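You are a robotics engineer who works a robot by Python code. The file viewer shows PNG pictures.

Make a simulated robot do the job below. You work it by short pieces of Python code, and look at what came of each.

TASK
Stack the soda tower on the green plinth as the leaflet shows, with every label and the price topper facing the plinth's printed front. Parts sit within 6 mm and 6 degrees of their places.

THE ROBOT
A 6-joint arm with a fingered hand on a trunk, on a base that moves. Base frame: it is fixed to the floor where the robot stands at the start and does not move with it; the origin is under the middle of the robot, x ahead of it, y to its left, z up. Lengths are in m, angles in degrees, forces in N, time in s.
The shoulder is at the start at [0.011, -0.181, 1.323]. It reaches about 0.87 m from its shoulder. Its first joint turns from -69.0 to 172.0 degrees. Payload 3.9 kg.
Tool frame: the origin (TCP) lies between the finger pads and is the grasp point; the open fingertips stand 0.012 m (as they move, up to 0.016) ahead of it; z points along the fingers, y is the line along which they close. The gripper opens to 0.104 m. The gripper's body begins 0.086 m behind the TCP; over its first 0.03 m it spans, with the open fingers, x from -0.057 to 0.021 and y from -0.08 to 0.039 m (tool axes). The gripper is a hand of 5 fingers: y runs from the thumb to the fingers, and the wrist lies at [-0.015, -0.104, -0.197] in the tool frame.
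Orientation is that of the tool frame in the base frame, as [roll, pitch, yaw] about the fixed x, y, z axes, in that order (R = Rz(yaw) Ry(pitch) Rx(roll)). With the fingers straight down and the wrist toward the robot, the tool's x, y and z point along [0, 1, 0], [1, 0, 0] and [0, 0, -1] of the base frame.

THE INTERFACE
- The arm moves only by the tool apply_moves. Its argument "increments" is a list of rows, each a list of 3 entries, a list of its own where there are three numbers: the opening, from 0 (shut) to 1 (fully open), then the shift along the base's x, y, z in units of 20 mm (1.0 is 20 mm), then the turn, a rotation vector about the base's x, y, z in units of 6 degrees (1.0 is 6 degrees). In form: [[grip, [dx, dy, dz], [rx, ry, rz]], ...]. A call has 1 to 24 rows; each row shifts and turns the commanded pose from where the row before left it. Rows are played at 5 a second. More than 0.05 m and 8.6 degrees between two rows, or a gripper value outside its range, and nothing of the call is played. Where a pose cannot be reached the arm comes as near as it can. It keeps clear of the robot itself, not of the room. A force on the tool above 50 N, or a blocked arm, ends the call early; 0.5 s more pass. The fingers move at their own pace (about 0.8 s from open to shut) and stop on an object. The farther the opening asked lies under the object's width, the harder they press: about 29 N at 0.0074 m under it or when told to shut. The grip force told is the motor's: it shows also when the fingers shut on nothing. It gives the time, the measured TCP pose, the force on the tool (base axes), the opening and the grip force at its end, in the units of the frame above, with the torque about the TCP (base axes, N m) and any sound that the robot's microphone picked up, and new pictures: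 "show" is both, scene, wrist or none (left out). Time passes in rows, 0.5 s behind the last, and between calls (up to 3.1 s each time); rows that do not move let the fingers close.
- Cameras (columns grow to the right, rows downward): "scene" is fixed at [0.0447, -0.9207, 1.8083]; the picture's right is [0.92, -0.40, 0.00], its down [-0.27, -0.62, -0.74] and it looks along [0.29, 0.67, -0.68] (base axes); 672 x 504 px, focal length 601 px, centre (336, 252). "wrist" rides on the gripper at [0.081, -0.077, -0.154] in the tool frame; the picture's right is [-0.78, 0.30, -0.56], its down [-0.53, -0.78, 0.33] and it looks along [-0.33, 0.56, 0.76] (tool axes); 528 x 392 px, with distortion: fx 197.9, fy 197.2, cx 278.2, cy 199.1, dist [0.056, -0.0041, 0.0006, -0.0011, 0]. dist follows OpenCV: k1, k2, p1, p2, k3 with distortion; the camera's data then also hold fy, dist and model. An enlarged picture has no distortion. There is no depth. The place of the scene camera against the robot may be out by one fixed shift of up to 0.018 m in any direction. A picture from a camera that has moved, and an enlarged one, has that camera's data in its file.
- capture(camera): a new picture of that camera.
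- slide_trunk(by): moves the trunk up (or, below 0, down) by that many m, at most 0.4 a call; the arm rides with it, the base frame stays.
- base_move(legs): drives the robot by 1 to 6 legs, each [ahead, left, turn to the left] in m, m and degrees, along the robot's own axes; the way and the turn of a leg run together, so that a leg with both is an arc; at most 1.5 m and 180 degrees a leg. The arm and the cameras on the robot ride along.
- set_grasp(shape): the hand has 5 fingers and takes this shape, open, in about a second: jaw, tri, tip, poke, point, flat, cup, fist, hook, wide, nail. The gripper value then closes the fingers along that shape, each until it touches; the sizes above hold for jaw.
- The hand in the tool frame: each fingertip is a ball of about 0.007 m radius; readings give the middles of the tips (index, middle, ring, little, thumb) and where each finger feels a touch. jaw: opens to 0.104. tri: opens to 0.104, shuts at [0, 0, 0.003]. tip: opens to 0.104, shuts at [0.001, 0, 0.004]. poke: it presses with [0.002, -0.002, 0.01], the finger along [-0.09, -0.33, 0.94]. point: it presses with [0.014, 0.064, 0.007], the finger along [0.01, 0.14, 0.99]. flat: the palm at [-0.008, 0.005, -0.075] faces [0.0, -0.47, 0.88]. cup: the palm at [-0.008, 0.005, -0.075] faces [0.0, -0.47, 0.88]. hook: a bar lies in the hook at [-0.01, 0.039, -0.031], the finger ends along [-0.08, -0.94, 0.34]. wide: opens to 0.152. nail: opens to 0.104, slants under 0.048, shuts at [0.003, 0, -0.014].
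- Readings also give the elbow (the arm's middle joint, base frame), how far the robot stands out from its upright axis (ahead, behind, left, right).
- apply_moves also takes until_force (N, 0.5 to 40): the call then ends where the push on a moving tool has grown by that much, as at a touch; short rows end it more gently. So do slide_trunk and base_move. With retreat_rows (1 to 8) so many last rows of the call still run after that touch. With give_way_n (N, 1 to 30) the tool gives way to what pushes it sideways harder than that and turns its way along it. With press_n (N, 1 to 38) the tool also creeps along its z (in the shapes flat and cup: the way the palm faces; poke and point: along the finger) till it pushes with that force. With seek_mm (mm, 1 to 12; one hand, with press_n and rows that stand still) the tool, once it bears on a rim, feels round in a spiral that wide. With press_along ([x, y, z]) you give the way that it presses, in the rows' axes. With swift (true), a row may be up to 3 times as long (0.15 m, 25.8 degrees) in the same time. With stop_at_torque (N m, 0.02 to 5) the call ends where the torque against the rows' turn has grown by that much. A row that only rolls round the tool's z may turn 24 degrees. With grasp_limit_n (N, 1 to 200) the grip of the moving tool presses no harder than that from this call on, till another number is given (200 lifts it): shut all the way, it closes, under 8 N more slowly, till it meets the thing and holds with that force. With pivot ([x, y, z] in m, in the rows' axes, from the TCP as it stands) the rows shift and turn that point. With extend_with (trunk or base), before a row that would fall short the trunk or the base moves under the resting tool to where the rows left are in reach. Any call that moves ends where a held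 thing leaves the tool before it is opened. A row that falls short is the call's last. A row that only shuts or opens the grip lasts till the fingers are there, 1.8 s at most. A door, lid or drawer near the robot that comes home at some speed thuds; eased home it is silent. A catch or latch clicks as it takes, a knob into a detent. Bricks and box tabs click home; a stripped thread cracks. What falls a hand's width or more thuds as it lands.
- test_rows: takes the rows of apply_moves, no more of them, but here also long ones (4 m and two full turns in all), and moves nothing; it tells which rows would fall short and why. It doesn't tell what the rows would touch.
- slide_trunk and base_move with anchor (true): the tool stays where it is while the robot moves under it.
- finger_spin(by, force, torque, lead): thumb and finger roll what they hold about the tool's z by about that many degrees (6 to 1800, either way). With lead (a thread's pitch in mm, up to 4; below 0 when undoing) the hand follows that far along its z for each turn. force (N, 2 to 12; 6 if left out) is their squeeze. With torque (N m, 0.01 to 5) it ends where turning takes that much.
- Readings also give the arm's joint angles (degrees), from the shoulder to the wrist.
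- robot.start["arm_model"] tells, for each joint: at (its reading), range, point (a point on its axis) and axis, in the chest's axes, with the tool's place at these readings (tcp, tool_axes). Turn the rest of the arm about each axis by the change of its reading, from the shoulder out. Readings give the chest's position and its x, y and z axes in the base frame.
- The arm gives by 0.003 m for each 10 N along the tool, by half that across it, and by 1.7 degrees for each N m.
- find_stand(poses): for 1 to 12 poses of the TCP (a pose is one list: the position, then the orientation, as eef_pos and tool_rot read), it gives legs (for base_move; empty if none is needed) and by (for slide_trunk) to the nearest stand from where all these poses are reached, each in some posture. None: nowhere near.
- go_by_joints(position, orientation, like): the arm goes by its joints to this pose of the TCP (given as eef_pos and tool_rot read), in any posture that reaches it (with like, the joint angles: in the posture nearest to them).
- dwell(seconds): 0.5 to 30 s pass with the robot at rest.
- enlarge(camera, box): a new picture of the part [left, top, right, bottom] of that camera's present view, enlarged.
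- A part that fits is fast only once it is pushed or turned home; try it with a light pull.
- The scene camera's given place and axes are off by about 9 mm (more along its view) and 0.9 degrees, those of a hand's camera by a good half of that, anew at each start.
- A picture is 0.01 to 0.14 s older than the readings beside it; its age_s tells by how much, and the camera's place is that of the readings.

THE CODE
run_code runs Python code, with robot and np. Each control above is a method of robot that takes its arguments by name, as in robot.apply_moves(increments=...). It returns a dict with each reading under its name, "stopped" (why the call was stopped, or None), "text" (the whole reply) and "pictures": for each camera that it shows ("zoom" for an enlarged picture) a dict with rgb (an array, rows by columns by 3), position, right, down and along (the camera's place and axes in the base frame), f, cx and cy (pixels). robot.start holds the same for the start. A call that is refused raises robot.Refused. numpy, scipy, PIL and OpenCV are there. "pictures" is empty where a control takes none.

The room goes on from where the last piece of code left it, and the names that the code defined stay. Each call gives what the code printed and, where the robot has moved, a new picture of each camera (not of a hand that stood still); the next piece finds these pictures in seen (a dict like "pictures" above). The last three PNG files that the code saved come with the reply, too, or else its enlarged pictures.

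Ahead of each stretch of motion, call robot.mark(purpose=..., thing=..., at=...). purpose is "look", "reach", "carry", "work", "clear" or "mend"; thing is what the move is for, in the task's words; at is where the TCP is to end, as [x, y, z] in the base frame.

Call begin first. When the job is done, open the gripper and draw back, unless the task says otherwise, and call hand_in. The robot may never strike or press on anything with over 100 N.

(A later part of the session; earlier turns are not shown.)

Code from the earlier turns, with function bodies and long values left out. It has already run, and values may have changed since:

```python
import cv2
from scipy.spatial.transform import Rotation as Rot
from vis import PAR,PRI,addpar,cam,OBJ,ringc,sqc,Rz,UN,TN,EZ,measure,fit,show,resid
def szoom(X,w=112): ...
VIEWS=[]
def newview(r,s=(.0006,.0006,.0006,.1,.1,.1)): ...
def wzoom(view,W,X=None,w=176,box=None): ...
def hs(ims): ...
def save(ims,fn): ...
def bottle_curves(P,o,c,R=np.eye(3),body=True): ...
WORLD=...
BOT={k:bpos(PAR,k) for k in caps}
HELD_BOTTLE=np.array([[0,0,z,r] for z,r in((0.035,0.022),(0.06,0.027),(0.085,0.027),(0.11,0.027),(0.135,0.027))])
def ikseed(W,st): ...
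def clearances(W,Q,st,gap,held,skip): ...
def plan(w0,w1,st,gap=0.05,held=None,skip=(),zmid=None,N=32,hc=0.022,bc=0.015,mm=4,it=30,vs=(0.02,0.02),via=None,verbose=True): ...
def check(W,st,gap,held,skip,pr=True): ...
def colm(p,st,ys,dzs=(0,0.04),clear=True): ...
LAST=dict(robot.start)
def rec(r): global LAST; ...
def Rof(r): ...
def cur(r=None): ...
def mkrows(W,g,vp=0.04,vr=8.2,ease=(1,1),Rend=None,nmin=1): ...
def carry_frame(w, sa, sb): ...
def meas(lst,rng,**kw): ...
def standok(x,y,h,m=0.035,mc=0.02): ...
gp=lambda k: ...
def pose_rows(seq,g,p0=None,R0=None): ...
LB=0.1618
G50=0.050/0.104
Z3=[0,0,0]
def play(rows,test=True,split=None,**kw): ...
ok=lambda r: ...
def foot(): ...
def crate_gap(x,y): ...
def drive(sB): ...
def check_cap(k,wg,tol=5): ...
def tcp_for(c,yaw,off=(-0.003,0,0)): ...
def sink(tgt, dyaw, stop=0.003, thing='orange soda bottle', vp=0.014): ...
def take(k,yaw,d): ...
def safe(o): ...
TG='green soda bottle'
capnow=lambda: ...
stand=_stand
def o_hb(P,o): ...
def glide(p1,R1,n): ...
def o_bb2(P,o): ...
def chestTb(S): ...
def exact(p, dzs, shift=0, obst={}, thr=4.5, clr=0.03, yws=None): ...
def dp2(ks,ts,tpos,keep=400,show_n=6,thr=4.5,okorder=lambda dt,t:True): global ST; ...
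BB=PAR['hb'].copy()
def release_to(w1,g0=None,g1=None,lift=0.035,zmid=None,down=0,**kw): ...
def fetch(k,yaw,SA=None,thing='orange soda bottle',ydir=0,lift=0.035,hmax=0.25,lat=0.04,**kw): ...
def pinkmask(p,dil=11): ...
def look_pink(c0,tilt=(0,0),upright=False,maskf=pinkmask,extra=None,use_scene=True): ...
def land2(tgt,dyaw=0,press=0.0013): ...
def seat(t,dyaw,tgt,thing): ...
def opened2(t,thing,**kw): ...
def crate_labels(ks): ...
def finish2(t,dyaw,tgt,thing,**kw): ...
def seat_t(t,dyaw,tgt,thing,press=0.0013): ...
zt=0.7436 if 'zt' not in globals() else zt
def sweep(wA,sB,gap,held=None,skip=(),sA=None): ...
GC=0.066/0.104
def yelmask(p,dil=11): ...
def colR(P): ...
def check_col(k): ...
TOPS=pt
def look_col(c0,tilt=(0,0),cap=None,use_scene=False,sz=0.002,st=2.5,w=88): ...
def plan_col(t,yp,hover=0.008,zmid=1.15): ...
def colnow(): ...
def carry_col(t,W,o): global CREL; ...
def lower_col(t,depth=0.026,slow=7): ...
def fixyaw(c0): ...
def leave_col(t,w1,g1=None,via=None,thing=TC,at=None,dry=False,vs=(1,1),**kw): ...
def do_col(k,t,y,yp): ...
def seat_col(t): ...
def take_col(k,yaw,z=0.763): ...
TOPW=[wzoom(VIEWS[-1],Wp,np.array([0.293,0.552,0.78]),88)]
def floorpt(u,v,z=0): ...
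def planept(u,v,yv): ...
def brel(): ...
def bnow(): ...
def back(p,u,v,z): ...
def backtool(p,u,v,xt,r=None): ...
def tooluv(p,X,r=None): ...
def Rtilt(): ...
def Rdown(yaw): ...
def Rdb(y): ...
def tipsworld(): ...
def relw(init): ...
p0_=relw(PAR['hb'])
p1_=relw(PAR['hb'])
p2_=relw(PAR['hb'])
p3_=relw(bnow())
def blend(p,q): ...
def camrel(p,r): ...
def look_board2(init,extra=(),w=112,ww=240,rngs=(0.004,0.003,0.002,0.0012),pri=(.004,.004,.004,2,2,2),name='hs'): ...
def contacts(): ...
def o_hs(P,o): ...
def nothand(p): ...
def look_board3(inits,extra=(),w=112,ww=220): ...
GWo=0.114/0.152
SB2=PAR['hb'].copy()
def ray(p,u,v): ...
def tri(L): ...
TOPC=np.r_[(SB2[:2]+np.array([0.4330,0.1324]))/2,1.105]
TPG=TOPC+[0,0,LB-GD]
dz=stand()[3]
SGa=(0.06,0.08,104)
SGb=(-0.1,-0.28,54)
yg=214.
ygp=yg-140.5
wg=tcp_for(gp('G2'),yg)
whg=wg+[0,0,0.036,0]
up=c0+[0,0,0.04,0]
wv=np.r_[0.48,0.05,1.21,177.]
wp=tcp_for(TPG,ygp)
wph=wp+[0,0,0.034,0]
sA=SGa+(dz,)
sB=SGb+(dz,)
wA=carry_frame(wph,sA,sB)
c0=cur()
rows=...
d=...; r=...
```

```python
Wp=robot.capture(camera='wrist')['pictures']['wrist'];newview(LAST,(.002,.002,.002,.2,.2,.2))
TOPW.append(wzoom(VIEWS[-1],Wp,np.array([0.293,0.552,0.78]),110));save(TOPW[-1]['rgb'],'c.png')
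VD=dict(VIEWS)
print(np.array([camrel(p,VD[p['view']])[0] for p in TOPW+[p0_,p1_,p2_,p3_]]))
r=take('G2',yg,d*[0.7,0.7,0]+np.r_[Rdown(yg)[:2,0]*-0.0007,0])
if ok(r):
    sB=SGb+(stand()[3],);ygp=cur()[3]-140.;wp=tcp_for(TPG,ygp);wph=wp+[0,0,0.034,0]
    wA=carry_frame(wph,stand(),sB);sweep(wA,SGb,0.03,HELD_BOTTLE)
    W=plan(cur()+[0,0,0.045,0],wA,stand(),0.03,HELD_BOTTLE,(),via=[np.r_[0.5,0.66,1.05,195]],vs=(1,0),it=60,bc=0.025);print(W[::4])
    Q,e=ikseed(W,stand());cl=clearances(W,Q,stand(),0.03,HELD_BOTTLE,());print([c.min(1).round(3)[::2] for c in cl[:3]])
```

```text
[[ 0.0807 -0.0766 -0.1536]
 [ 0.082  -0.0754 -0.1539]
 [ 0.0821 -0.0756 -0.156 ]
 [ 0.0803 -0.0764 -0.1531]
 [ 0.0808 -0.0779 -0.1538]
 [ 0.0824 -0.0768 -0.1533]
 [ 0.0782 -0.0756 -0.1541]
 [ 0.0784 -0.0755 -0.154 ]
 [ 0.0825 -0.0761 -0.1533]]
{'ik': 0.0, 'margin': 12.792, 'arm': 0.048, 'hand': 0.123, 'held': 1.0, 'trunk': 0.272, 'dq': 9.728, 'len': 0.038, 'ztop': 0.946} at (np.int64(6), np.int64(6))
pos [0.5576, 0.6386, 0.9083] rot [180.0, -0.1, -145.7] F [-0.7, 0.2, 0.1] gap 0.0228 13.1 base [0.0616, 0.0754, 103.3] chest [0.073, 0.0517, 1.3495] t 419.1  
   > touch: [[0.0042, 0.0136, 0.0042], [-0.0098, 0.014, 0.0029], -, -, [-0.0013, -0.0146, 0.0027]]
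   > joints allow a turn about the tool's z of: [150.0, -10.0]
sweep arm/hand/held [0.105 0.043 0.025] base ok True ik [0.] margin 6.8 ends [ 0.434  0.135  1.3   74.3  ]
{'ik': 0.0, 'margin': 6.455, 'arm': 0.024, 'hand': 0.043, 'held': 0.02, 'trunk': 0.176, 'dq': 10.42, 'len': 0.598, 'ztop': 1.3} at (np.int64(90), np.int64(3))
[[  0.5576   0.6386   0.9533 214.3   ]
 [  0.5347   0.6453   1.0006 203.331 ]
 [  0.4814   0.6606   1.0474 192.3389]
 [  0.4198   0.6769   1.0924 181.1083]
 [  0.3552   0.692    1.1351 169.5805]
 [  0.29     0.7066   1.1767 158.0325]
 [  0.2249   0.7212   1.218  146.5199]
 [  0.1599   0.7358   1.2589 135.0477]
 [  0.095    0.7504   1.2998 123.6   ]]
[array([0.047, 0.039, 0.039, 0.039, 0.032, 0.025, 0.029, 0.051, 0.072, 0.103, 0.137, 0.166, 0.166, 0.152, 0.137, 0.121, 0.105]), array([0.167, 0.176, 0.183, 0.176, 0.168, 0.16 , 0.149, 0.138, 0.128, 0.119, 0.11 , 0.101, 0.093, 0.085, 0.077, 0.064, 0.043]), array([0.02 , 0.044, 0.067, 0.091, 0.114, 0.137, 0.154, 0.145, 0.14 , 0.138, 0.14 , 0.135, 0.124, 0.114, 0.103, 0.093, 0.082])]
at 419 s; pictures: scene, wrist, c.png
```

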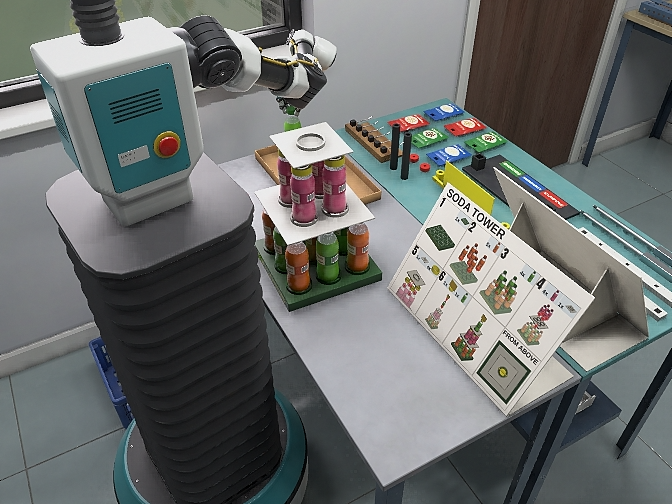

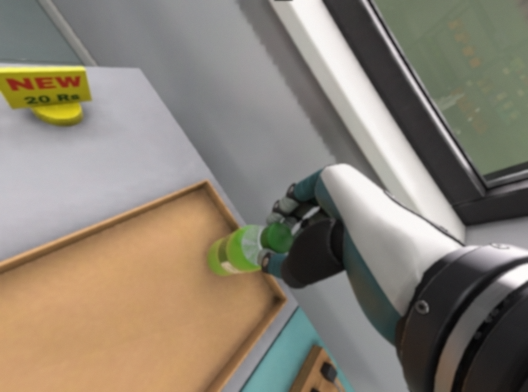

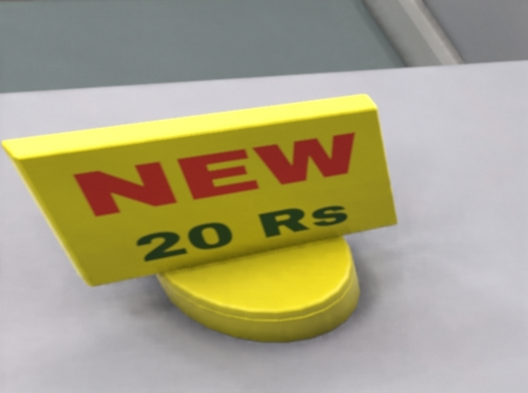

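```python
CAMREL=np.array([0.081,-0.0763,-0.154])
WORLD['pad']=('b',np.r_[SB2[:2],1.0],Rz(2.5),np.array([0.085,0.085,0.125]))
W=plan(cur()+[0,0,0.045,0],wA,stand(),0.03,HELD_BOTTLE,(),via=[np.r_[0.5,0.66,1.05,195]],vs=(1,0),it=80,bc=0.025);WORLD.pop('pad');o=check(W,stand(),0.03,HELD_BOTTLE,());print(W[::4])
def greenmask(p,dil=11):
    hsv=cv2.cvtColor(p['rgb'],cv2.COLOR_RGB2HSV);m=cv2.dilate(((hsv[...,1]>80)&(hsv[...,2]>25)&(hsv[...,0]>33)&(hsv[...,0]<75)).astype(np.uint8),np.ones((dil,dil),np.uint8))
    return lambda uv,X:m[np.clip(uv[:,1].astype(int),0,m.shape[0]-1),np.clip(uv[:,0].astype(int),0,m.shape[1]-1)]>0
EX2=[(SB2[:3],200,'sb2'),(BB[:3],300,'bb2')]
if safe(o) and o['arm']>0.028:
    robot.mark(purpose='carry',thing=TG,at=wp[:3].tolist())
    r=play(mkrows(np.vstack([cur(),W]),0,vp=0.04,vr=8))
    if r is not None and ok(r):
        sweep(cur(),SGb,0.03,HELD_BOTTLE);print(cur()-wA)
        r=drive(SGb)
        if ok(r): sh,wh=look_pink(capnow(),maskf=greenmask,extra=EX2);print('foot-tgt',(foot()-TOPC)*1000)
```

```text
{'ik': 0.0, 'margin': 6.78, 'arm': 0.023, 'hand': 0.043, 'held': 0.02, 'trunk': 0.187, 'dq': 10.498, 'len': 0.607, 'ztop': 1.3} at (np.int64(91), np.int64(3))
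{'ik': 0.0, 'margin': 6.78, 'arm': 0.047, 'hand': 0.043, 'held': 0.02, 'trunk': 0.187, 'dq': 10.498, 'len': 0.607, 'ztop': 1.3} at (np.int64(91), np.int64(3))
[[  0.5576   0.6386   0.9533 214.3   ]
 [  0.538    0.65     1.0129 210.529 ]
 [  0.4895   0.673    1.0661 201.5976]
 [  0.4291   0.691    1.1107 189.9584]
 [  0.3635   0.7041   1.1498 176.9846]
 [  0.2966   0.716    1.1876 163.6928]
 [  0.2295   0.7275   1.2251 150.3341]
 [  0.1623   0.739    1.2625 136.9665]
 [  0.095    0.7504   1.2998 123.6   ]]
pos [0.0965, 0.7472, 1.2996] rot [179.9, 0.1, 123.7] F [-0.2, 0.0, -2.8] gap 0.0201 13.4 base [0.0616, 0.0754, 103.3] chest [0.0679, 0.052, 1.3504] t 423.2  
   > touch: [[0.0043, 0.0129, 0.0041], [-0.0099, 0.013, 0.0043], -, -, [-0.0016, -0.0152, 0.0025]]
   > joints allow a turn about the tool's z of: [10.0, -140.0]
sweep arm/hand/held [0.109 0.046 0.025] base ok True ik [0.] margin 6.6 ends [ 0.432  0.132  1.3   74.4  ]
[ 0.0015 -0.0032 -0.0002  0.1   ]
pos [0.4312, 0.1286, 1.2999] rot [-179.8, 0.5, 73.7] F [0.0, 0.3, -3.0] gap 0.0201 13.2 base [-0.1018, -0.278, 54.1] chest [-0.1159, -0.3018, 1.3489] t 426.6  
   > touch: [[0.0045, 0.0126, 0.0042], [-0.0101, 0.013, 0.0044], -, -, [-0.0003, -0.0152, 0.003]]
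gaps 0.371 0.211
best starts [(155, [427.9, 125.9, 1137.8]), (153, [427.9, 125.9, 1137.8]), (152, [427.9, 125.9, 1137.8]), (152, [427.9, 125.9, 1137.8]), (152, [427.9, 125.9, 1137.8])]
held [0.4302 0.1255 1.2996 0.1082 0.8366] rel [-0.0032 -0.      0.0004] res [(142, 0.47), (106, 0.6), (110, 0.39), (76, 0.55)] view [-0.0009 -0.0013 -0.0002]
foot-tgt [-4.835  -6.1205 32.7731]
at 427 s; pictures: scene, wrist, a.png
```

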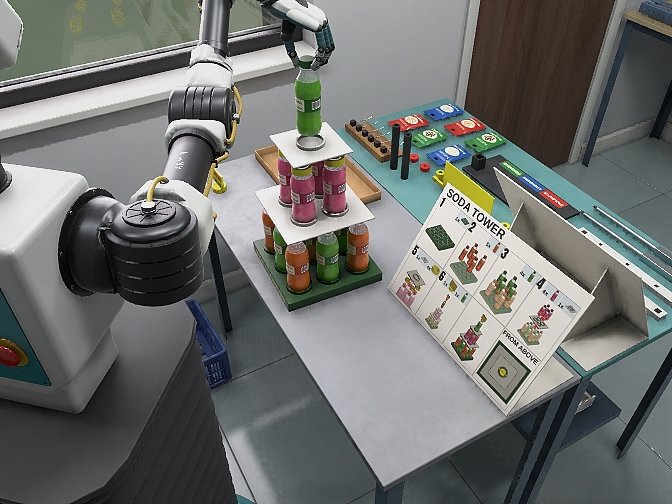

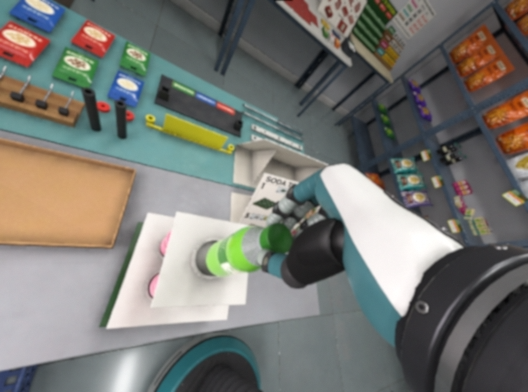

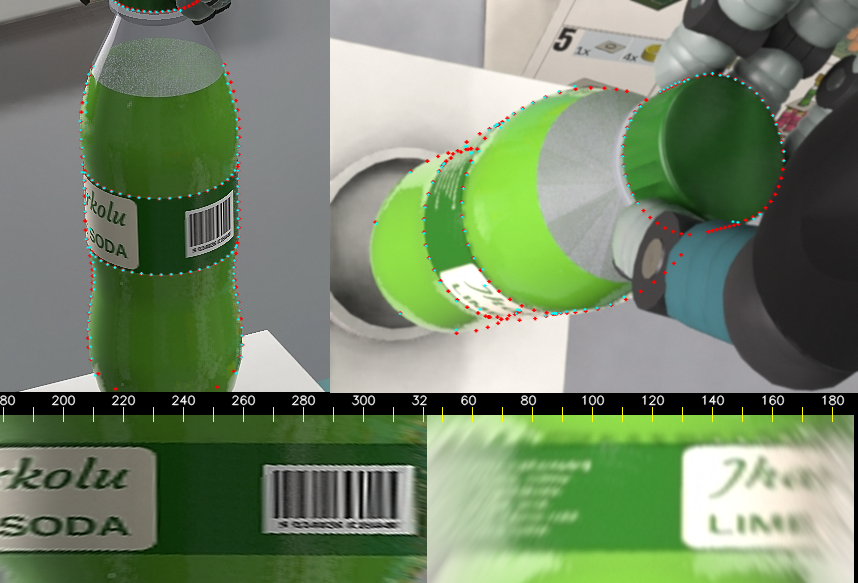

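```python
TOPR=np.r_[SB2[:2]*0.7+np.array([0.4330,0.1324])*0.3,1.105]
r=sink(TOPR,1.7,thing=TG)
if r is not None and ok(r):
    look_pink(TOPR+[0,0,LB+0.003],maskf=greenmask,extra=EX2);off=(foot()-TOPR)*1000;print('foot off',off)
    save(szoom(TOPR+[0,0,0.02],112)['rgb'],'b.png')
```

```text
pos [0.432, 0.1351, 1.2692] rot [179.3, -0.1, 75.2] F [-1.2, -0.2, -2.2] gap 0.0201 13.1 base [-0.1017, -0.278, 54.1] chest [-0.1156, -0.3015, 1.3489] t 428.6  
   > touch: [[0.0034, 0.013, 0.0036], [-0.0105, 0.0129, 0.0044], -, -, [-0.0012, -0.0152, 0.0031]]
   > joints allow a turn about the tool's z of: [10.0, -140.0]
best starts [(158, [432.3, 131.0, 1107.0]), (157, [432.4, 131.1, 1107.0]), (157, [432.3, 131.0, 1107.0]), (157, [432.5, 131.2, 1107.0]), (157, [432.5, 131.2, 1107.0])]
held [ 0.4328  0.1316  1.2688 -0.1935  0.1348] rel [-0.0032  0.0016  0.0004] res [(143, 0.52), (99, 0.62), (113, 0.24), (77, 0.59)] view [-0.0008 -0.0001  0.0003]
foot off [-0.2334 -0.705   2.0175]
at 429 s; pictures: scene, wrist, a.png, b.png
```

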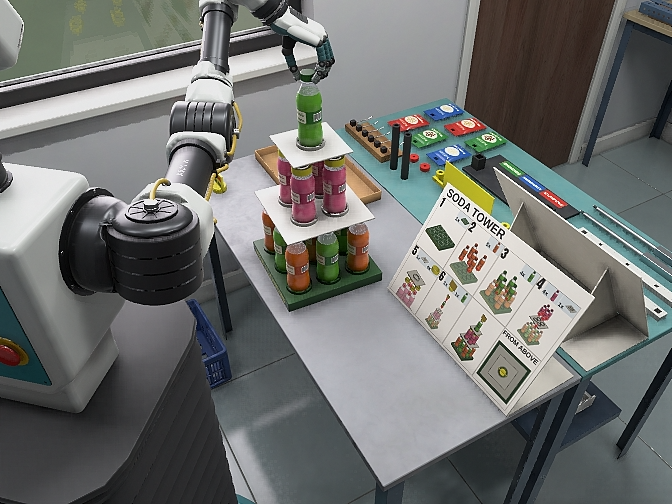

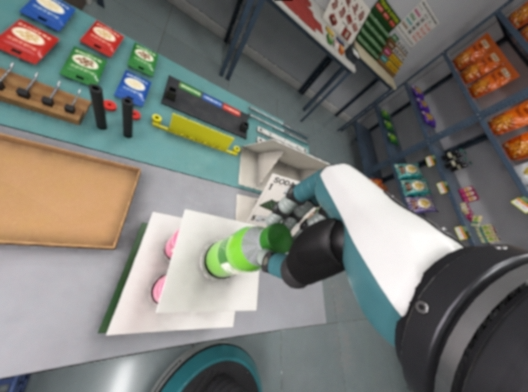

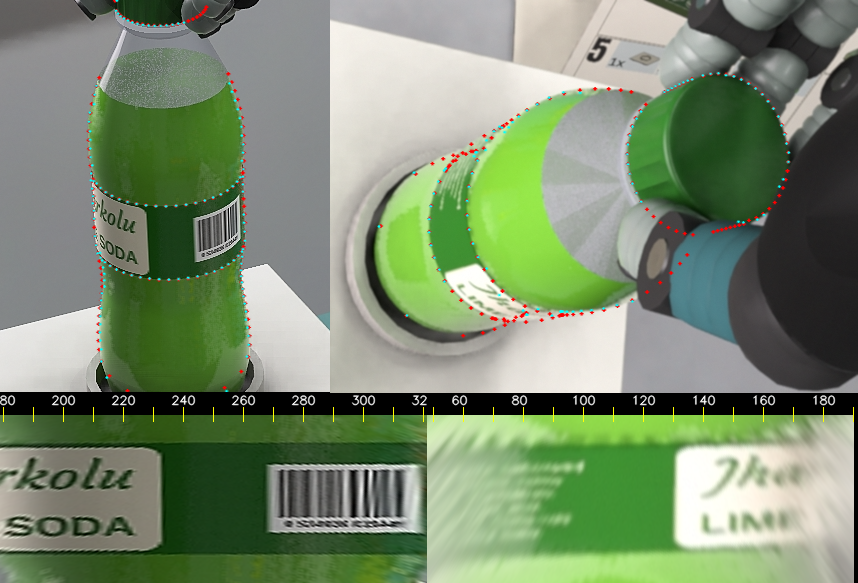

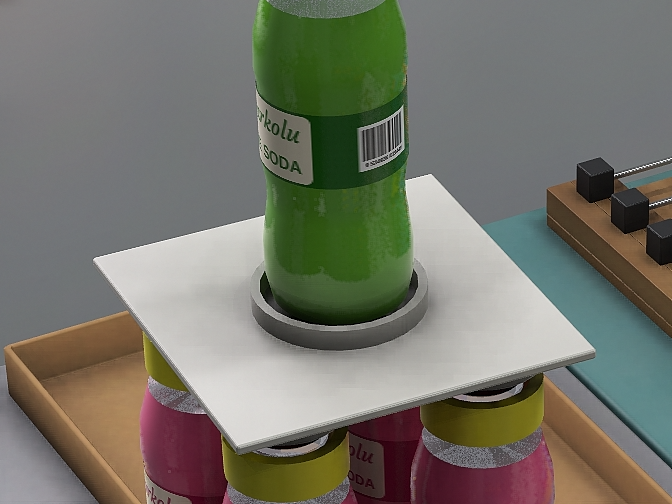

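```python
r=seat_t('top',0,TOPR,TG)
if ok(r) and r['force'][2]>-1.5: r=opened2('top',TG,maskf=greenmask,extra=EX2)
```

```text
pos [0.4329, 0.1347, 1.2668] rot [179.3, -0.2, 75.2] F [0.2, 0.3, 0.9] gap 0.0201 12.3 base [-0.1017, -0.278, 54.1] chest [-0.1159, -0.3017, 1.349] t 429.4  
   > touch: [[0.0043, 0.013, 0.0039], [-0.01, 0.0126, 0.0037], -, -, [-0.0008, -0.0166, 0.0037]]
   > joints allow a turn about the tool's z of: [10.0, -140.0]
pos [0.4315, 0.1359, 1.2653] rot [179.3, -0.1, 75.2] F [0.6, -0.5, -0.2] gap 0.0496 0.1 base [-0.1017, -0.278, 54.1] chest [-0.116, -0.3018, 1.3489] t 431.4  
   > mean force: [0.0, -0.07, 0.23]
   > joints allow a turn about the tool's z of: [10.0, -140.0]
best starts [(177, [432.8, 131.9, 1105.5]), (176, [432.9, 131.9, 1105.5]), (176, [432.9, 131.9, 1105.5]), (176, [432.9, 131.9, 1105.5]), (176, [432.9, 131.9, 1105.5])]
held [ 0.4327  0.132   1.2672 -0.0002  0.0017] rel [-0.0034  0.0022 -0.0019] res [(154, 0.36), (117, 0.71), (115, 0.36), (76, 0.45)] view [-0.0003  0.0003  0.0001]
cap off [0.1078 0.2828 0.385 ]
at 431 s; pictures: scene, wrist, a.png
```

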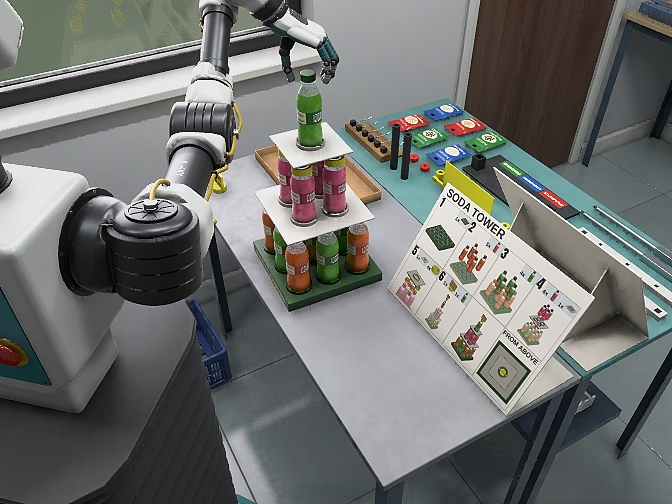

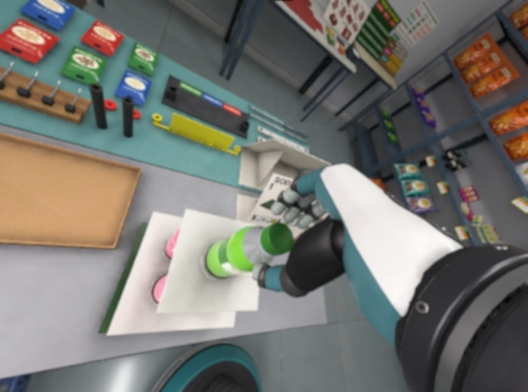

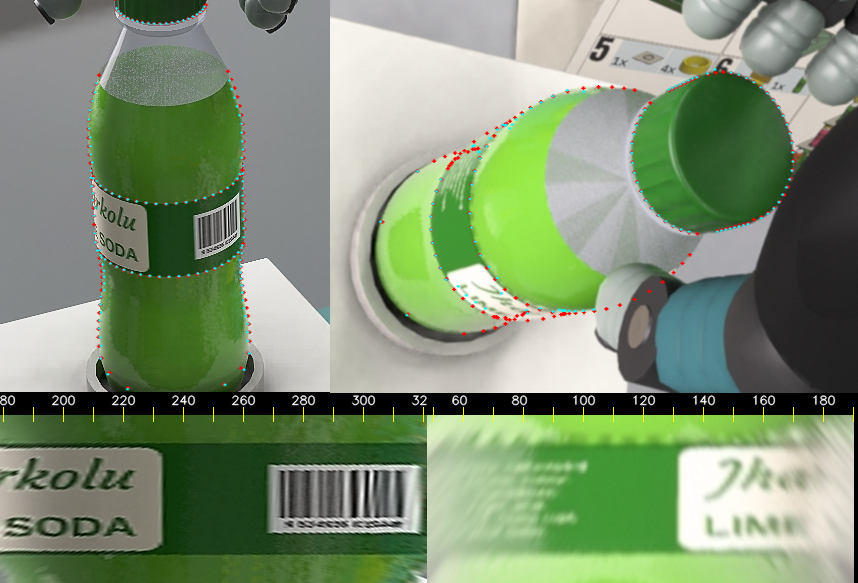

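```python
def topR(P,n='tp'): return Rot.from_rotvec(np.radians([P[n][3],P[n][4],0])).as_matrix()@Rz(P[n][5])
def o_tp(P,o):
    # origin: middle of the cup's lower rim; x: the sign's normal, y: along the sign
    R=topR(P);c=P['tp'][:3];rc,hc,a,t,H=P['tdim'];ol=R.T@(o-c);L=[];n=14;s=np.linspace(0.08,0.92,n)[:,None]
    vis_=lambda nrm,pt:(ol-pt)@nrm>0.06*np.linalg.norm(ol-pt)
    ex,ey,ez=np.eye(3)
    def edge(p0,p1,n1,n2):
        m=(p0+p1)/2
        if vis_(n1,m) or vis_(n2,m): k=0
        else: k=2
        L.append((p0+s*(p1-p0),np.tile((p1-p0)/np.linalg.norm(p1-p0),(n,1)),np.zeros((n,3)),np.tile(n1,(n,1)),k))
    for sx in (-1,1):
        edge(np.array([sx*t,-a,H]),np.array([sx*t,a,H]),sx*ex,ez)
        for sy in (-1,1): edge(np.array([sx*t,sy*a,hc]),np.array([sx*t,sy*a,H]),sx*ex,sy*ey)
    Z=np.tile(ez,(48,1));side=np.sign(ol[0]);hid=(UN[:,0]*side<0.2)
    L.append((rc*UN,TN,0*Z,UN,1))
    az=np.arctan2(ol[1],ol[0]);D=np.hypot(*ol[:2])
    for sg in (-1,1):
        th=az+sg*np.arccos(rc/D);u=np.array([np.cos(th),np.sin(th),0]);L.append((rc*u+np.outer(np.linspace(0.2,0.8,5)*hc,ez),Z[:5],0*Z[:5],np.tile(u,(5,1)),0))
    L.append((rc*UN+hc*Z,TN,0*Z,UN,-1))
    return [(c+X@R.T,T@R.T,Dk@R.T,N@R.T,k) for X,T,Dk,N,k in L]
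OBJ['tp']=o_tp
X1,e1=tri([ray(TOPS,299,167),ray(TOPW[0],253,79),ray(TOPW[1],255,72),ray(TOPW[4],370,96)]);X2,e2=tri([ray(TOPS,361,235),ray(TOPW[0],262,214),ray(TOPW[1],265,220),ray(TOPW[4],6,146)])
print(X1,e1,X2,e2,np.linalg.norm(X1-X2),np.degrees(np.arctan2(*(X1-X2)[[1,0]])))
m=(X1+X2)/2;addpar('tp',[m[0],m[1],zt,0,0,np.degrees(np.arctan2(*(X1-X2)[[1,0]]))-90],[.003,.003,.0002,.02,.02,3]);addpar('tdim',[0.0205,0.015,np.linalg.norm(X1-X2)/2,0.002,m[2]-zt],[.003,.004,.002,.001,.003])
PS=[TOPS,TOPW[0],TOPW[1],TOPW[3],TOPW[4]];vs_=[p['view'] for p in PS[1:]]
for v in vs_: PRI[v]=(np.zeros(6),np.array([.0015,.0015,.0015,.15,.15,.15]))
for rng in (0.003,0.002,0.0012,0.001):
    O=meas([(p,'tp',yelmask(p,11)) for p in PS],rng,thr=3);sd=fit(O,['tp','tdim']+vs_,it=3)
print(PAR['tp'],PAR['tdim'],sd['tp'],sd['tdim'],[(len(o['idx']),round(float(np.median(np.abs(resid(o,PAR)))),2)) for o in O])
ims=[show(p,['tp'],O,s=1) for p in PS];save(np.vstack([hs([ims[0][60:452,200:500],ims[1][:,120:400],ims[2][:,120:400]]),hs([ims[3][:,100:432],ims[4]])]),'a.png')
```

```text
[0.2871 0.5844 0.8094] [0.0003, 0.0014, 0.0005, 0.0007] [0.2994 0.5165 0.8095] [0.0005, 0.001, 0.0011, 0.0004] 0.06899490274276286 100.24374953695181
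[0.2933 0.5511 0.7436 0.001  0.0007 9.8332] [0.0207 0.0156 0.0344 0.0024 0.0654] [0.0001 0.0005 0.0002 0.0199 0.0197 0.1342] [0.0001 0.0004 0.0001 0.     0.0003] [(119, 0.27), (105, 0.21), (106, 0.28), (105, 0.29), (107, 0.43)]
at 431 s; pictures: a.png
```

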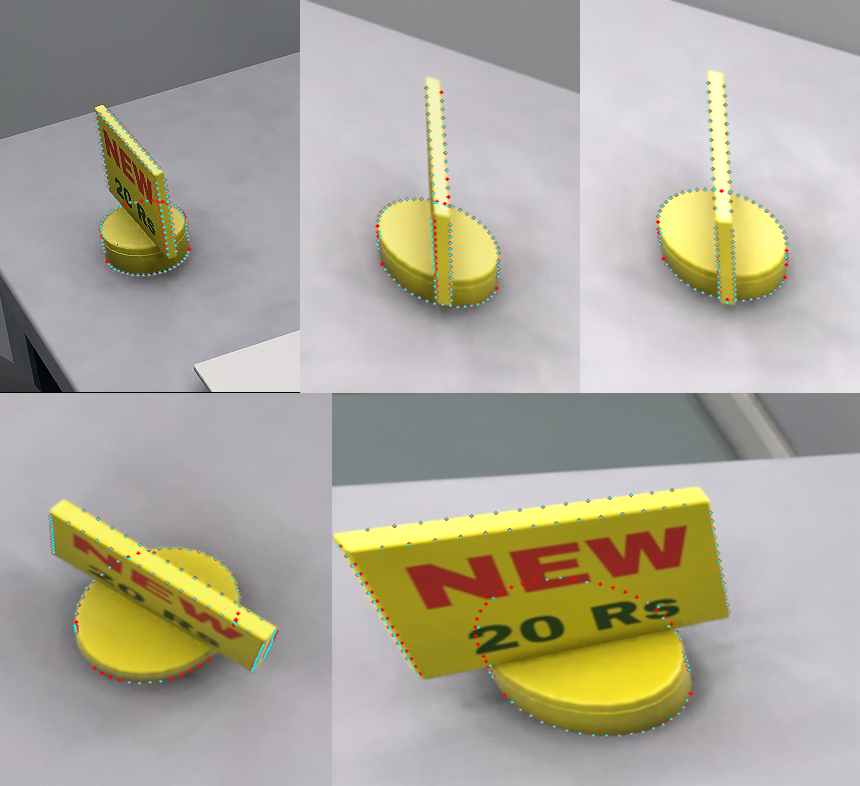

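```python
TT='price topper';TP0=PAR['tp'].copy();dz=stand()[3]
yt=TP0[5]+90+5;ytp=yt-(TP0[5]-2.0);TPP=np.r_[TP0[:2],0.763];TPT=BOT['top']+[0,0,-0.012+0.0194]
print(yt,ytp,TPT)
for st in [(-0.08,-0.05,82),(-0.1,-0.05,80),(-0.1,0.0,82),(-0.1,0.0,90),(-0.08,0.02,85),(-0.05,-0.05,85),(-0.05,0,85),(-0.05,-0.08,88)]:
    print('pick',st,standok(*st),[colm(TPP+[0,0,h],st+(dz,),[yt],(0,)).round(1)[0] for h in (0,0.05,0.09,0.2)])
for st in [stand()[:3],(-0.1,-0.28,57),(-0.1,-0.28,60),(-0.1,-0.3,57),(-0.1,-0.25,52)]:
    print('place',st,[colm(TPT+[0,0,h],st+(dz,),[ytp],(0,)).round(1)[0] for h in (0,0.025,0.04,0.06,0.09)])
```

```text
104.83319130846861 97.0 [0.4327 0.132  1.2746]
pick (-0.08, -0.05, 82) True [np.float64(-20.0), np.float64(-20.0), np.float64(-20.0), np.float64(8.7)]
pick (-0.1, -0.05, 80) True [np.float64(-20.0), np.float64(-20.0), np.float64(-20.0), np.float64(5.7)]
pick (-0.1, 0.0, 82) True [np.float64(-20.0), np.float64(-20.0), np.float64(8.0), np.float64(12.9)]
pick (-0.1, 0.0, 90) True [np.float64(-20.0), np.float64(8.5), np.float64(13.7), np.float64(20.0)]
pick (-0.08, 0.02, 85) True [np.float64(-20.0), np.float64(9.9), np.float64(12.0), np.float64(12.1)]
pick (-0.05, -0.05, 85) True [np.float64(-20.0), np.float64(-20.0), np.float64(-20.0), np.float64(11.9)]
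pick (-0.05, 0, 85) True [np.float64(-20.0), np.float64(6.0), np.float64(10.0), np.float64(9.4)]
pick (-0.05, -0.08, 88) True [np.float64(-20.0), np.float64(-20.0), np.float64(-20.0), np.float64(6.9)]
place (-0.1017, -0.278, 54.1) [np.float64(7.0), np.float64(7.6), np.float64(8.0), np.float64(8.4), np.float64(8.0)]
place (-0.1, -0.28, 57) [np.float64(9.2), np.float64(7.9), np.float64(7.3), np.float64(6.6), np.float64(6.1)]
place (-0.1, -0.28, 60) [np.float64(7.2), np.float64(5.9), np.float64(5.3), np.float64(4.6), np.float64(4.0)]
place (-0.1, -0.3, 57) [np.float64(9.2), np.float64(9.7), np.float64(10.1), np.float64(9.9), np.float64(9.7)]
place (-0.1, -0.25, 52) [np.float64(5.3), np.float64(6.0), np.float64(6.4), np.float64(5.6), np.float64(4.7)]
at 431 s; pictures: none, as the robot has not moved
```

```python
for st in [(-0.05,0.05,90),(-0.08,0.06,90),(-0.03,0.06,92),(-0.1,0.06,88),(-0.06,0.06,85),(-0.1,0.07,82),(-0.05,0.03,95),(-0.08,0.04,95)]:
    print('pick',st,standok(*st),round(crate_gap(*st[:2]),3),[float(colm(TPP+[0,0,h],st+(dz,),[yt],(0,)).round(1)[0]) for h in (0,0.05,0.09,0.2)])
STa=(-0.08,0.05,90);STb=(-0.1,-0.28,56);sA=STa+(dz,);sB=STb+(dz,)
wg=tcp_for(TPP,yt,off=(-0.0025,-0.0005,0));whg=wg+[0,0,0.088,0];print(colm(TPP,sA,[yt],(0,0.09)))
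c0=cur();wv=c0+[0,0,0.048,8]
wB=sweep(wv,STa,0.066)
W=plan(wB,whg,sA,0.066,via=[np.r_[whg[:2]+[-0.02,0.02],1.0,yt]],vs=(0,1),it=50);print(W[::4])
HELD_TP=np.array([[-0.0025+0.013*np.cos(a),0.013*np.sin(a),0.010,0.009] for a in np.arange(0,6.28,0.785)]+[[x,0,z,0.006] for x in (-0.033,0.028) for z in (-0.002,-0.04)])
wp=tcp_for(TPT,ytp,off=(-0.0025,-0.0005,0));wph=wp+[0,0,0.04,0];wA=carry_frame(wph,sA,sB);print(wA);sweep(wA,STb,0.045,HELD_TP,skip=('topper',),sA=sA)
W=plan(wg+[0,0,0.03,0],wA,sA,0.045,HELD_TP,('topper',),via=[(wg+wA)/2],vs=(1,0),it=50);print(W[::4])
```

```text
pick (-0.05, 0.05, 90) True 0.053 [12.2, 11.6, 11.6, 12.5]
pick (-0.08, 0.06, 90) True 0.039 [13.2, 14.8, 15.1, 16.7]
pick (-0.03, 0.06, 92) True 0.046 [11.0, 9.7, 9.5, 11.5]
pick (-0.1, 0.06, 88) True 0.037 [11.4, 15.4, 15.7, 17.4]
pick (-0.06, 0.06, 85) True 0.042 [9.7, 8.7, 8.3, 8.4]
pick (-0.1, 0.07, 82) True 0.027 [9.3, 10.7, 10.4, 10.8]
pick (-0.05, 0.03, 95) True 0.073 [11.8, 16.1, 16.5, 17.8]
pick (-0.08, 0.04, 95) True 0.059 [12.8, 18.8, 19.9, 17.7]
[11.5304]
sweep arm/hand/held [0.147 0.036 1.   ] base ok True ik [0.] margin 7.2 ends [  0.109   0.698   1.313 119.1  ]
{'ik': 0.0, 'margin': 6.709, 'arm': 0.147, 'hand': 0.026, 'held': 1.0, 'trunk': 0.075, 'dq': 4.6, 'len': 0.521, 'ztop': 1.313} at (np.int64(11), np.int64(3))
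[[  0.1092   0.6979   1.3133 119.1   ]
 [  0.1349   0.6778   1.2555 117.3166]
 [  0.1606   0.6576   1.1977 115.5333]
 [  0.1863   0.6375   1.1399 113.7499]
 [  0.2119   0.6174   1.0822 111.9666]
 [  0.2374   0.5974   1.0244 110.1832]
 [  0.2621   0.578    0.9666 108.3999]
 [  0.2838   0.561    0.9088 106.6165]
 [  0.2931   0.5537   0.851  104.8332]]
[  0.13     0.6917   1.3146 131.    ]
sweep arm/hand/held [0.159 0.036 0.028] base ok True ik [0.] margin 8.4 ends [ 0.433  0.135  1.315 97.   ]
{'ik': 0.0, 'margin': 8.068, 'arm': 0.091, 'hand': 0.038, 'held': 0.033, 'trunk': 0.071, 'dq': 5.243, 'len': 0.566, 'ztop': 1.315} at (np.int64(90), np.int64(3))
[[  0.2931   0.5537   0.793  104.8332]
 [  0.2848   0.5607   0.8582 108.1041]
 [  0.2656   0.577    0.9234 111.3749]
 [  0.2437   0.5955   0.9886 114.6458]
 [  0.2211   0.6146   1.0538 117.9166]
 [  0.1983   0.6339   1.119  121.1875]
 [  0.1755   0.6531   1.1842 124.4583]
 [  0.1528   0.6724   1.2494 127.7292]
 [  0.13     0.6917   1.3146 131.    ]]
at 431 s; pictures: none, as the robot has not moved
```

```python
def look_tp(inits,extra=(),pri=(.004,.004,.0003,.05,.05,2),w=132,use_scene=True,cap=False):
    Wp=robot.capture(camera='wrist')['pictures']['wrist'];newview(LAST,(.0015,.0015,.0015,.15,.15,.15));vn=VIEWS[-1][0];c=np.array(inits[0][:3])+[0,0,0.03]
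    s_=szoom(c,112);p=wzoom(VIEWS[-1],Wp,c,w);ref=[(wzoom(VIEWS[-1],Wp,X,w_),n) for X,w_,n in extra];res=[];names=['tp']
    lst=([(s_,'tp',yelmask(s_,9))] if use_scene else [])+[(p,'tp',yelmask(p,11))]+ref
    if cap:
        OBJ['topb']=lambda P,o:bottle_curves(P,o,BOT['top'],np.eye(3));ym=yelmask(p,9);gm=greenmask(p,13);pb=wzoom(VIEWS[-1],Wp,BOT['top']-[0,0,0.05],110);ym=yelmask(pb,9);gm=greenmask(pb,13)
        lst.append((pb,'topb',lambda uv,X:gm(uv,X)&~ym(uv,X)));names.append('topb')
    for init in inits:
      for k in (0,1):
        PAR[vn][:]=0;PAR[vn][:3]=k*(np.array(LAST['eef_pos'])+Rof(LAST)@CAMREL-Wp['position']);addpar('tp',init,pri)
        for rng in (0.003,0.002,0.0012): O=meas(lst,rng,thr=3);fit(O,['tp',vn],it=2)
        res.append((sum(np.exp(-resid(o,PAR)**2/2).sum() for o in O),PAR['tp'].copy(),PAR[vn].copy()))
    res.sort(key=lambda e:-e[0]);print([(round(e[0]),e[1].round(4).tolist()) for e in res[:3]])
    PAR['tp'],PAR[vn]=res[0][1:];O=meas(lst,0.001,thr=3);sd=fit(O,['tp',vn],it=3)
    print('topper',PAR['tp'],'rel',Rof(LAST).T@(PAR['tp'][:3]-LAST['eef_pos']),'res',[(len(o['idx']),round(float(np.median(np.abs(resid(o,PAR)))),2)) for o in O],PAR[vn][:3],'sd',sd['tp'])
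    save(hs([show(s_,names,O,s=1)[56:448,100:572],show(p,names,O,s=1)]),'a.png')
c0=cur();robot.mark(purpose='clear',thing=TG,at=wv[:3].tolist())
r=play(mkrows(np.array([c0,c0+[0,0,0.02,0],wv]),lambda s:G50+(GC-G50)*max(0,s-0.4)/0.6,vp=0.022))
if r is not None and ok(r):
    robot.mark(purpose='reach',thing=TT,at=wg[:3].tolist());r=drive(STa)
    if ok(r):
        W=plan(cur(),whg,stand(),0.066,via=[np.r_[whg[:2]+[-0.02,0.02],1.0,yt]],vs=(0,1),it=50);r=play(mkrows(W,GC,vp=0.045))
        if ok(r): look_tp([TP0])
```

```text
pos [0.433, 0.135, 1.3138] rot [179.9, 0.1, 83.2] F [-0.2, 0.7, 0.2] gap 0.0655 0.1 base [-0.1017, -0.278, 54.1] chest [-0.1159, -0.3018, 1.3489] t 432.8  
   > joints allow a turn about the tool's z of: [20.0, -120.0]
pos [0.1091, 0.694, 1.3137] rot [179.9, 0.0, 119.3] F [0.0, 0.4, -0.4] gap 0.0655 0.1 base [-0.0789, 0.0489, 90.0] chest [-0.0771, 0.0176, 1.35] t 435.9  
gaps 0.051 0.188
{'ik': 0.0, 'margin': 6.416, 'arm': 0.147, 'hand': 0.026, 'held': 1.0, 'trunk': 0.075, 'dq': 4.367, 'len': 0.52, 'ztop': 1.314} at (np.int64(10), np.int64(3))
pos [0.2931, 0.5548, 0.8508] rot [-179.7, 0.2, 104.8] F [-0.3, -0.9, -0.7] gap 0.0655 0.0 base [-0.0789, 0.0489, 90.0] chest [-0.0769, 0.0171, 1.3489] t 439.6  
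   > joints allow a turn about the tool's z of: [50.0, -150.0]
[(203, [0.2933, 0.5514, 0.7436, -0.001, -0.0021, 9.9199]), (203, [0.2933, 0.5514, 0.7436, -0.0008, -0.002, 9.9162])]
topper [ 0.2933  0.5514  0.7436 -0.001  -0.0027  9.9214] rel [-0.003  -0.0001  0.1072] res [(119, 0.23), (107, 0.23)] [ 0.0009 -0.0007  0.0001] sd [0.0001 0.0005 0.0003 0.0494 0.0487 0.2122]
at 440 s; pictures: scene, wrist, a.png
```

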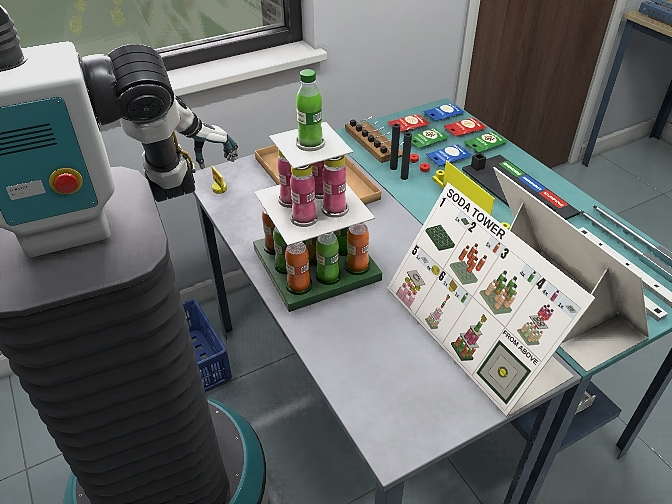

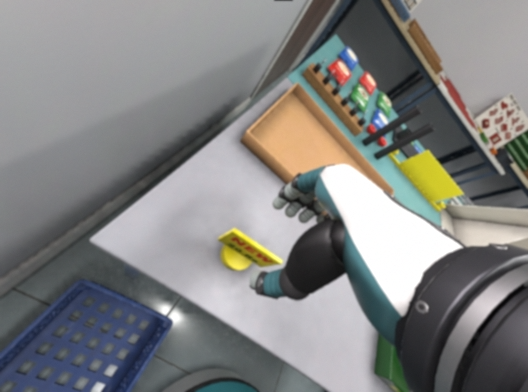

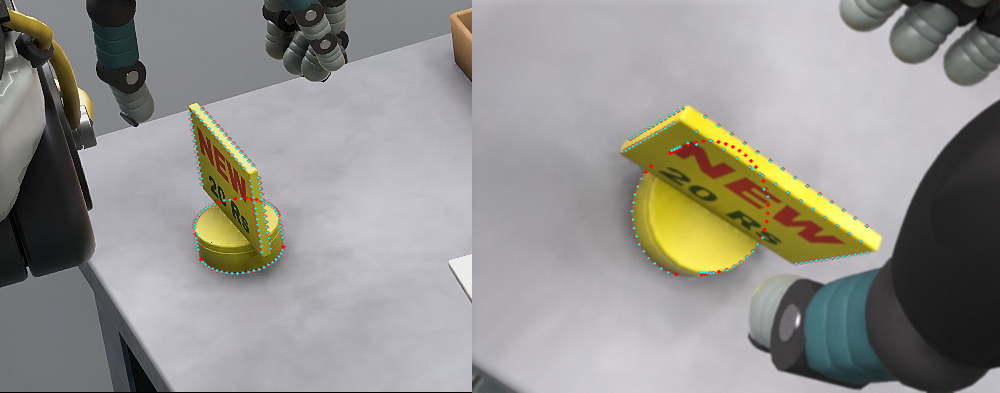

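```python
wg=tcp_for(np.r_[PAR['tp'][:2],0.763],yt,off=(-0.0025,-0.0005,0));c0=cur()
r=play(mkrows(np.array([c0,np.r_[wg[:2],c0[2]-0.025,yt],wg]),lambda s:GC-(0.004/0.104)*s,vp=0.02)+[[0,Z3,Z3]],grasp_limit_n=9)
print(LAST['text'].split('fingertips:')[1].split('\n')[0])
look_tp([PAR['tp'].copy(),PAR['tp']+[0,0,0,0,0,3],PAR['tp']+[0,0,0,0,0,-3]],pri=(.004,.004,.001,1.5,1.5,4))
```

```text
pos [0.2937, 0.5541, 0.7632] rot [-179.9, -0.1, 104.9] F [0.3, -1.1, -0.5] gap 0.0333 5.8 base [-0.0789, 0.0489, 90.0] chest [-0.0769, 0.0172, 1.3489] t 442.6  
   > touch: [[0.0053, 0.0181, 0.003], [-0.0096, 0.0187, 0.0016], -, -, [-0.0021, -0.0213, 0.003]]
   > joints allow a turn about the tool's z of: [20.0, -120.0]
 [[0.0064, 0.0227, 0.0045], [-0.0108, 0.0239, 0.0036], [-0.0281, 0.0166, 0.0004], [-0.043, 0.0189, -0.0118], [-0.0003, -0.0272, 0.0038]]
[(129, [0.295, 0.5516, 0.7435, 0.2386, 0.2325, 11.2373]), (129, [0.295, 0.5517, 0.7435, 0.4117, 0.1756, 11.3727]), (129, [0.295, 0.5516, 0.7435, 0.4162, 0.1276, 11.3842])]
topper [ 0.295   0.5516  0.7435  0.2988  0.1837 11.2574] rel [-0.0028  0.0006  0.0197] res [(108, 0.32), (63, 0.68)] [ 0.0009 -0.      0.0003] sd [0.0003 0.0009 0.0007 0.2615 0.2474 0.2739]
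at 443 s; pictures: scene, wrist, a.png
```

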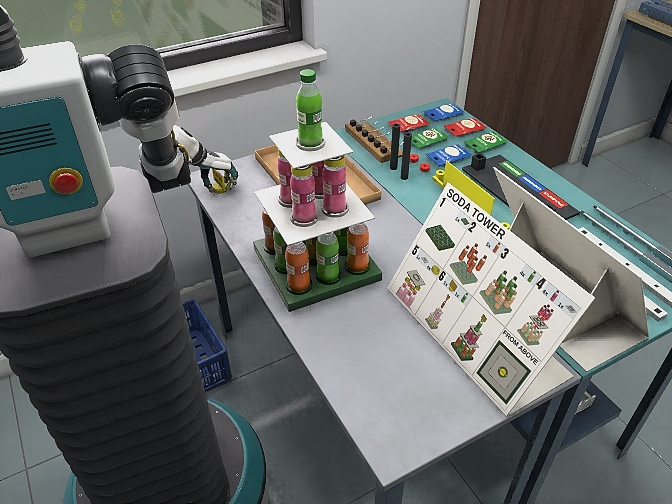

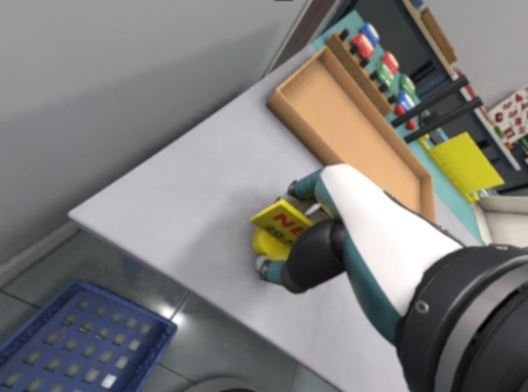

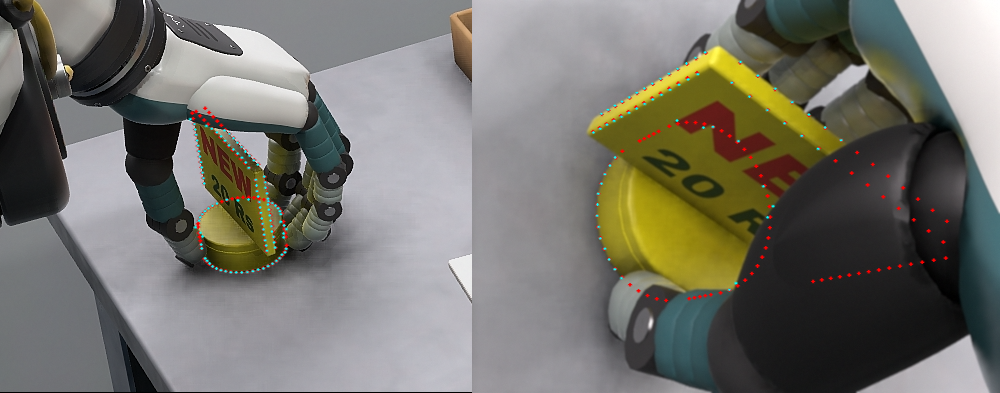

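```python
def trel():
    R=Rof(LAST);return R.T@(PAR['tp'][:3]-LAST['eef_pos']),R.T@topR(PAR)
def tnow():
    R=Rof(LAST);Rb=R@TREL[1];rv=np.degrees(np.cross([0,0,1],Rb[:,2]))
    return np.r_[np.array(LAST['eef_pos'])+R@TREL[0],rv[:2],np.degrees(np.arctan2(Rb[1,0],Rb[0,0]))]
TREL=trel();WORLD.pop('topper')
ytp=cur()[3]+2.0-PAR['tp'][5];sB=STb+(stand()[3],)
wph=np.r_[BOT['top']+[0,0,0.026]-Rdown(ytp)@TREL[0],ytp];wA=carry_frame(wph,stand(),sB);print(wph,wA);sweep(wA,STb,0.045,HELD_TP)
W=plan(cur()+[0,0,0.03,0],wA,stand(),0.045,HELD_TP,(),via=[(cur()+wA)/2],vs=(1,0),it=50);o=check(W,stand(),0.045,HELD_TP,(),pr=False)
if safe(o):
    robot.mark(purpose='carry',thing=TT,at=(wph[:3]-[0,0,0.038]).tolist())
    r=play(mkrows(np.vstack([cur(),W]),0,vp=0.036))
    if r is not None and ok(r):
        tz=[t[2] for t in eval(LAST['text'].split('touch:')[1].split('\n')[0].replace('-,','None,').replace('-]','None]')) if t];print(tz)
        if len(tz)>=3 and max(tz)<0.0058:
            r=drive(STb)
            if ok(r):
                b=tnow();look_tp([b,b+[0,0,0,0,0,3],b+[0,0,0,0,0,-3]],extra=EX2[:1],pri=(.004,.004,.003,2,2,4),cap=True);print('rim - cap top',((PAR['tp'][:3]-BOT['top'])*1000).round(1))
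```

```text
[ 0.4318  0.1348  1.3128 95.6426] [  0.13     0.6901   1.3128 129.6426]
sweep arm/hand/held [0.157 0.034 0.027] base ok True ik [0.] margin 8.2 ends [ 0.432  0.135  1.313 95.643]
{'ik': 0.0, 'margin': 7.918, 'arm': 0.151, 'hand': 0.038, 'held': 0.033, 'trunk': 0.072, 'dq': 5.235, 'len': 0.564, 'ztop': 1.313} at (np.int64(91), np.int64(3))
pos [0.1292, 0.6914, 1.3122] rot [179.4, -0.2, 129.4] F [-0.8, -0.5, -0.5] gap 0.033 6.4 base [-0.0789, 0.0489, 90.0] chest [-0.0779, 0.0191, 1.3501] t 447.4  
   > touch: [[0.0042, 0.017, 0.0031], [-0.0105, 0.0192, 0.002], -, -, [-0.0025, -0.0211, 0.0016]]
   > joints allow a turn about the tool's z of: [30.0, -110.0]
[0.0031, 0.002, 0.0016]
pos [0.4336, 0.1342, 1.3115] rot [179.5, 0.0, 95.2] F [0.6, 0.7, -0.2] gap 0.0322 6.0 base [-0.1021, -0.2807, 55.6] chest [-0.1157, -0.3058, 1.3507] t 450.3  
   > touch: [[0.0045, 0.0164, 0.003], [-0.0092, 0.0183, 0.0028], -, -, [-0.0009, -0.0219, 0.002]]
gaps 0.374 0.212
[(237, [0.4336, 0.1303, 1.293, 0.296, -1.4556, 2.4741]), (224, [0.435, 0.1324, 1.2919, -0.1613, -2.0141, 2.3988]), (207, [0.4351, 0.1319, 1.2919, -0.3833, -1.9456, 1.6431])]
topper [ 0.4336  0.1302  1.293   0.1698 -1.5932  2.4667] rel [-0.004  -0.0005  0.0185] res [(99, 0.32), (64, 1.16), (101, 0.48), (87, 0.59)] [ 0.0001  0.0002 -0.0012] sd [0.0001 0.0002 0.0001 0.1995 0.1699 0.1824]
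rim - cap top [ 0.9 -1.8 25.8]
at 450 s; pictures: scene, wrist, a.png
```

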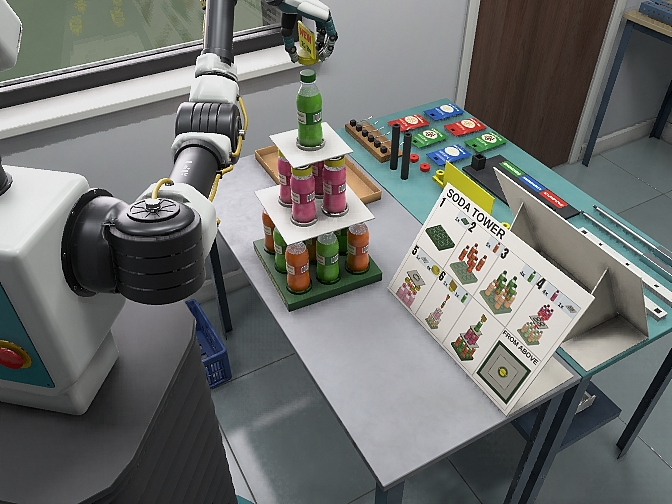

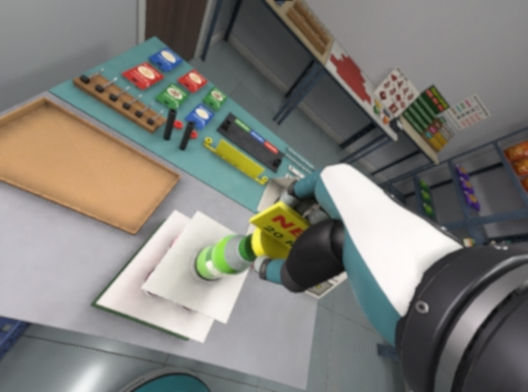

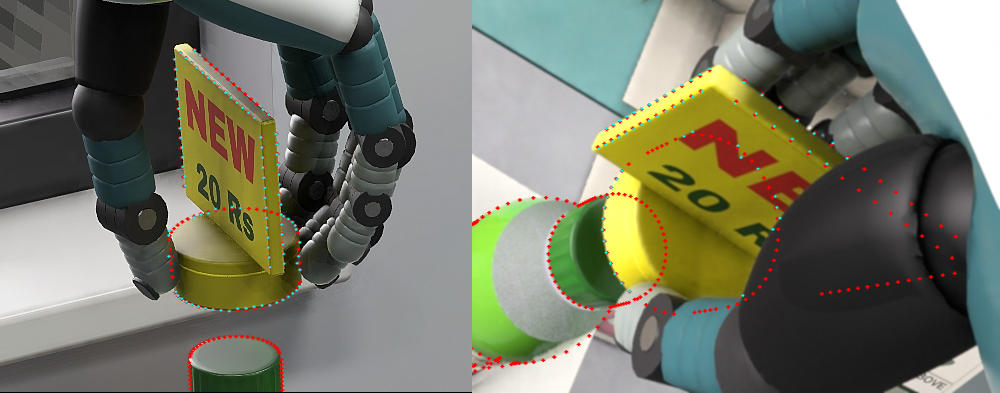

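```python
def tool_tp(c1,ang):
    R0=Rof(LAST);p0=np.array(LAST['eef_pos']);C=Rz(ang)@topR(PAR).T
    return np.array(c1)+C@(p0-PAR['tp'][:3]),C@R0
TREL=trel();p1,R1=tool_tp(BOT['top']+[0,0,0.0045],2.0)
r=play(pose_rows(glide(p1,R1,3),0))
b=tnow();look_tp([b,b+[0,0.002,-0.001,0,0,0],b+[0,-0.002,0.001,0,0,0],b+[0,0,0,0,1,1]],extra=EX2[:1],pri=(.004,.004,.003,2,2,4),cap=True);print('rim - cap top',((PAR['tp'][:3]-BOT['top'])*1000).round(1))
```

```text
pos [0.4321, 0.1346, 1.2913] rot [-178.8, 0.0, 94.8] F [0.1, -0.6, -0.1] gap 0.0321 6.3 base [-0.102, -0.2805, 55.6] chest [-0.1155, -0.3054, 1.3507] t 451.4  
   > touch: [[0.0045, 0.017, 0.0037], [-0.0089, 0.0179, 0.0026], -, -, [-0.0015, -0.0214, 0.0022]]
   > joints allow a turn about the tool's z of: [30.0, -120.0]
[(230, [0.4332, 0.1321, 1.2723, -0.0441, -0.0474, 2.1173]), (229, [0.4332, 0.1321, 1.2724, -0.0007, -0.0829, 2.1253]), (229, [0.4333, 0.1321, 1.2724, -0.0826, -0.182, 2.118])]
topper [ 0.4333  0.1321  1.2724 -0.0602 -0.1485  2.1004] rel [-0.0026  0.0013  0.0189] res [(100, 0.41), (64, 1.04), (106, 0.66), (68, 0.57)] [ 0.001  -0.0003  0.0004] sd [0.0002 0.0002 0.0001 0.202  0.1739 0.1987]
rim - cap top [0.6 0.  5.2]
at 451 s; pictures: scene, wrist, a.png
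```

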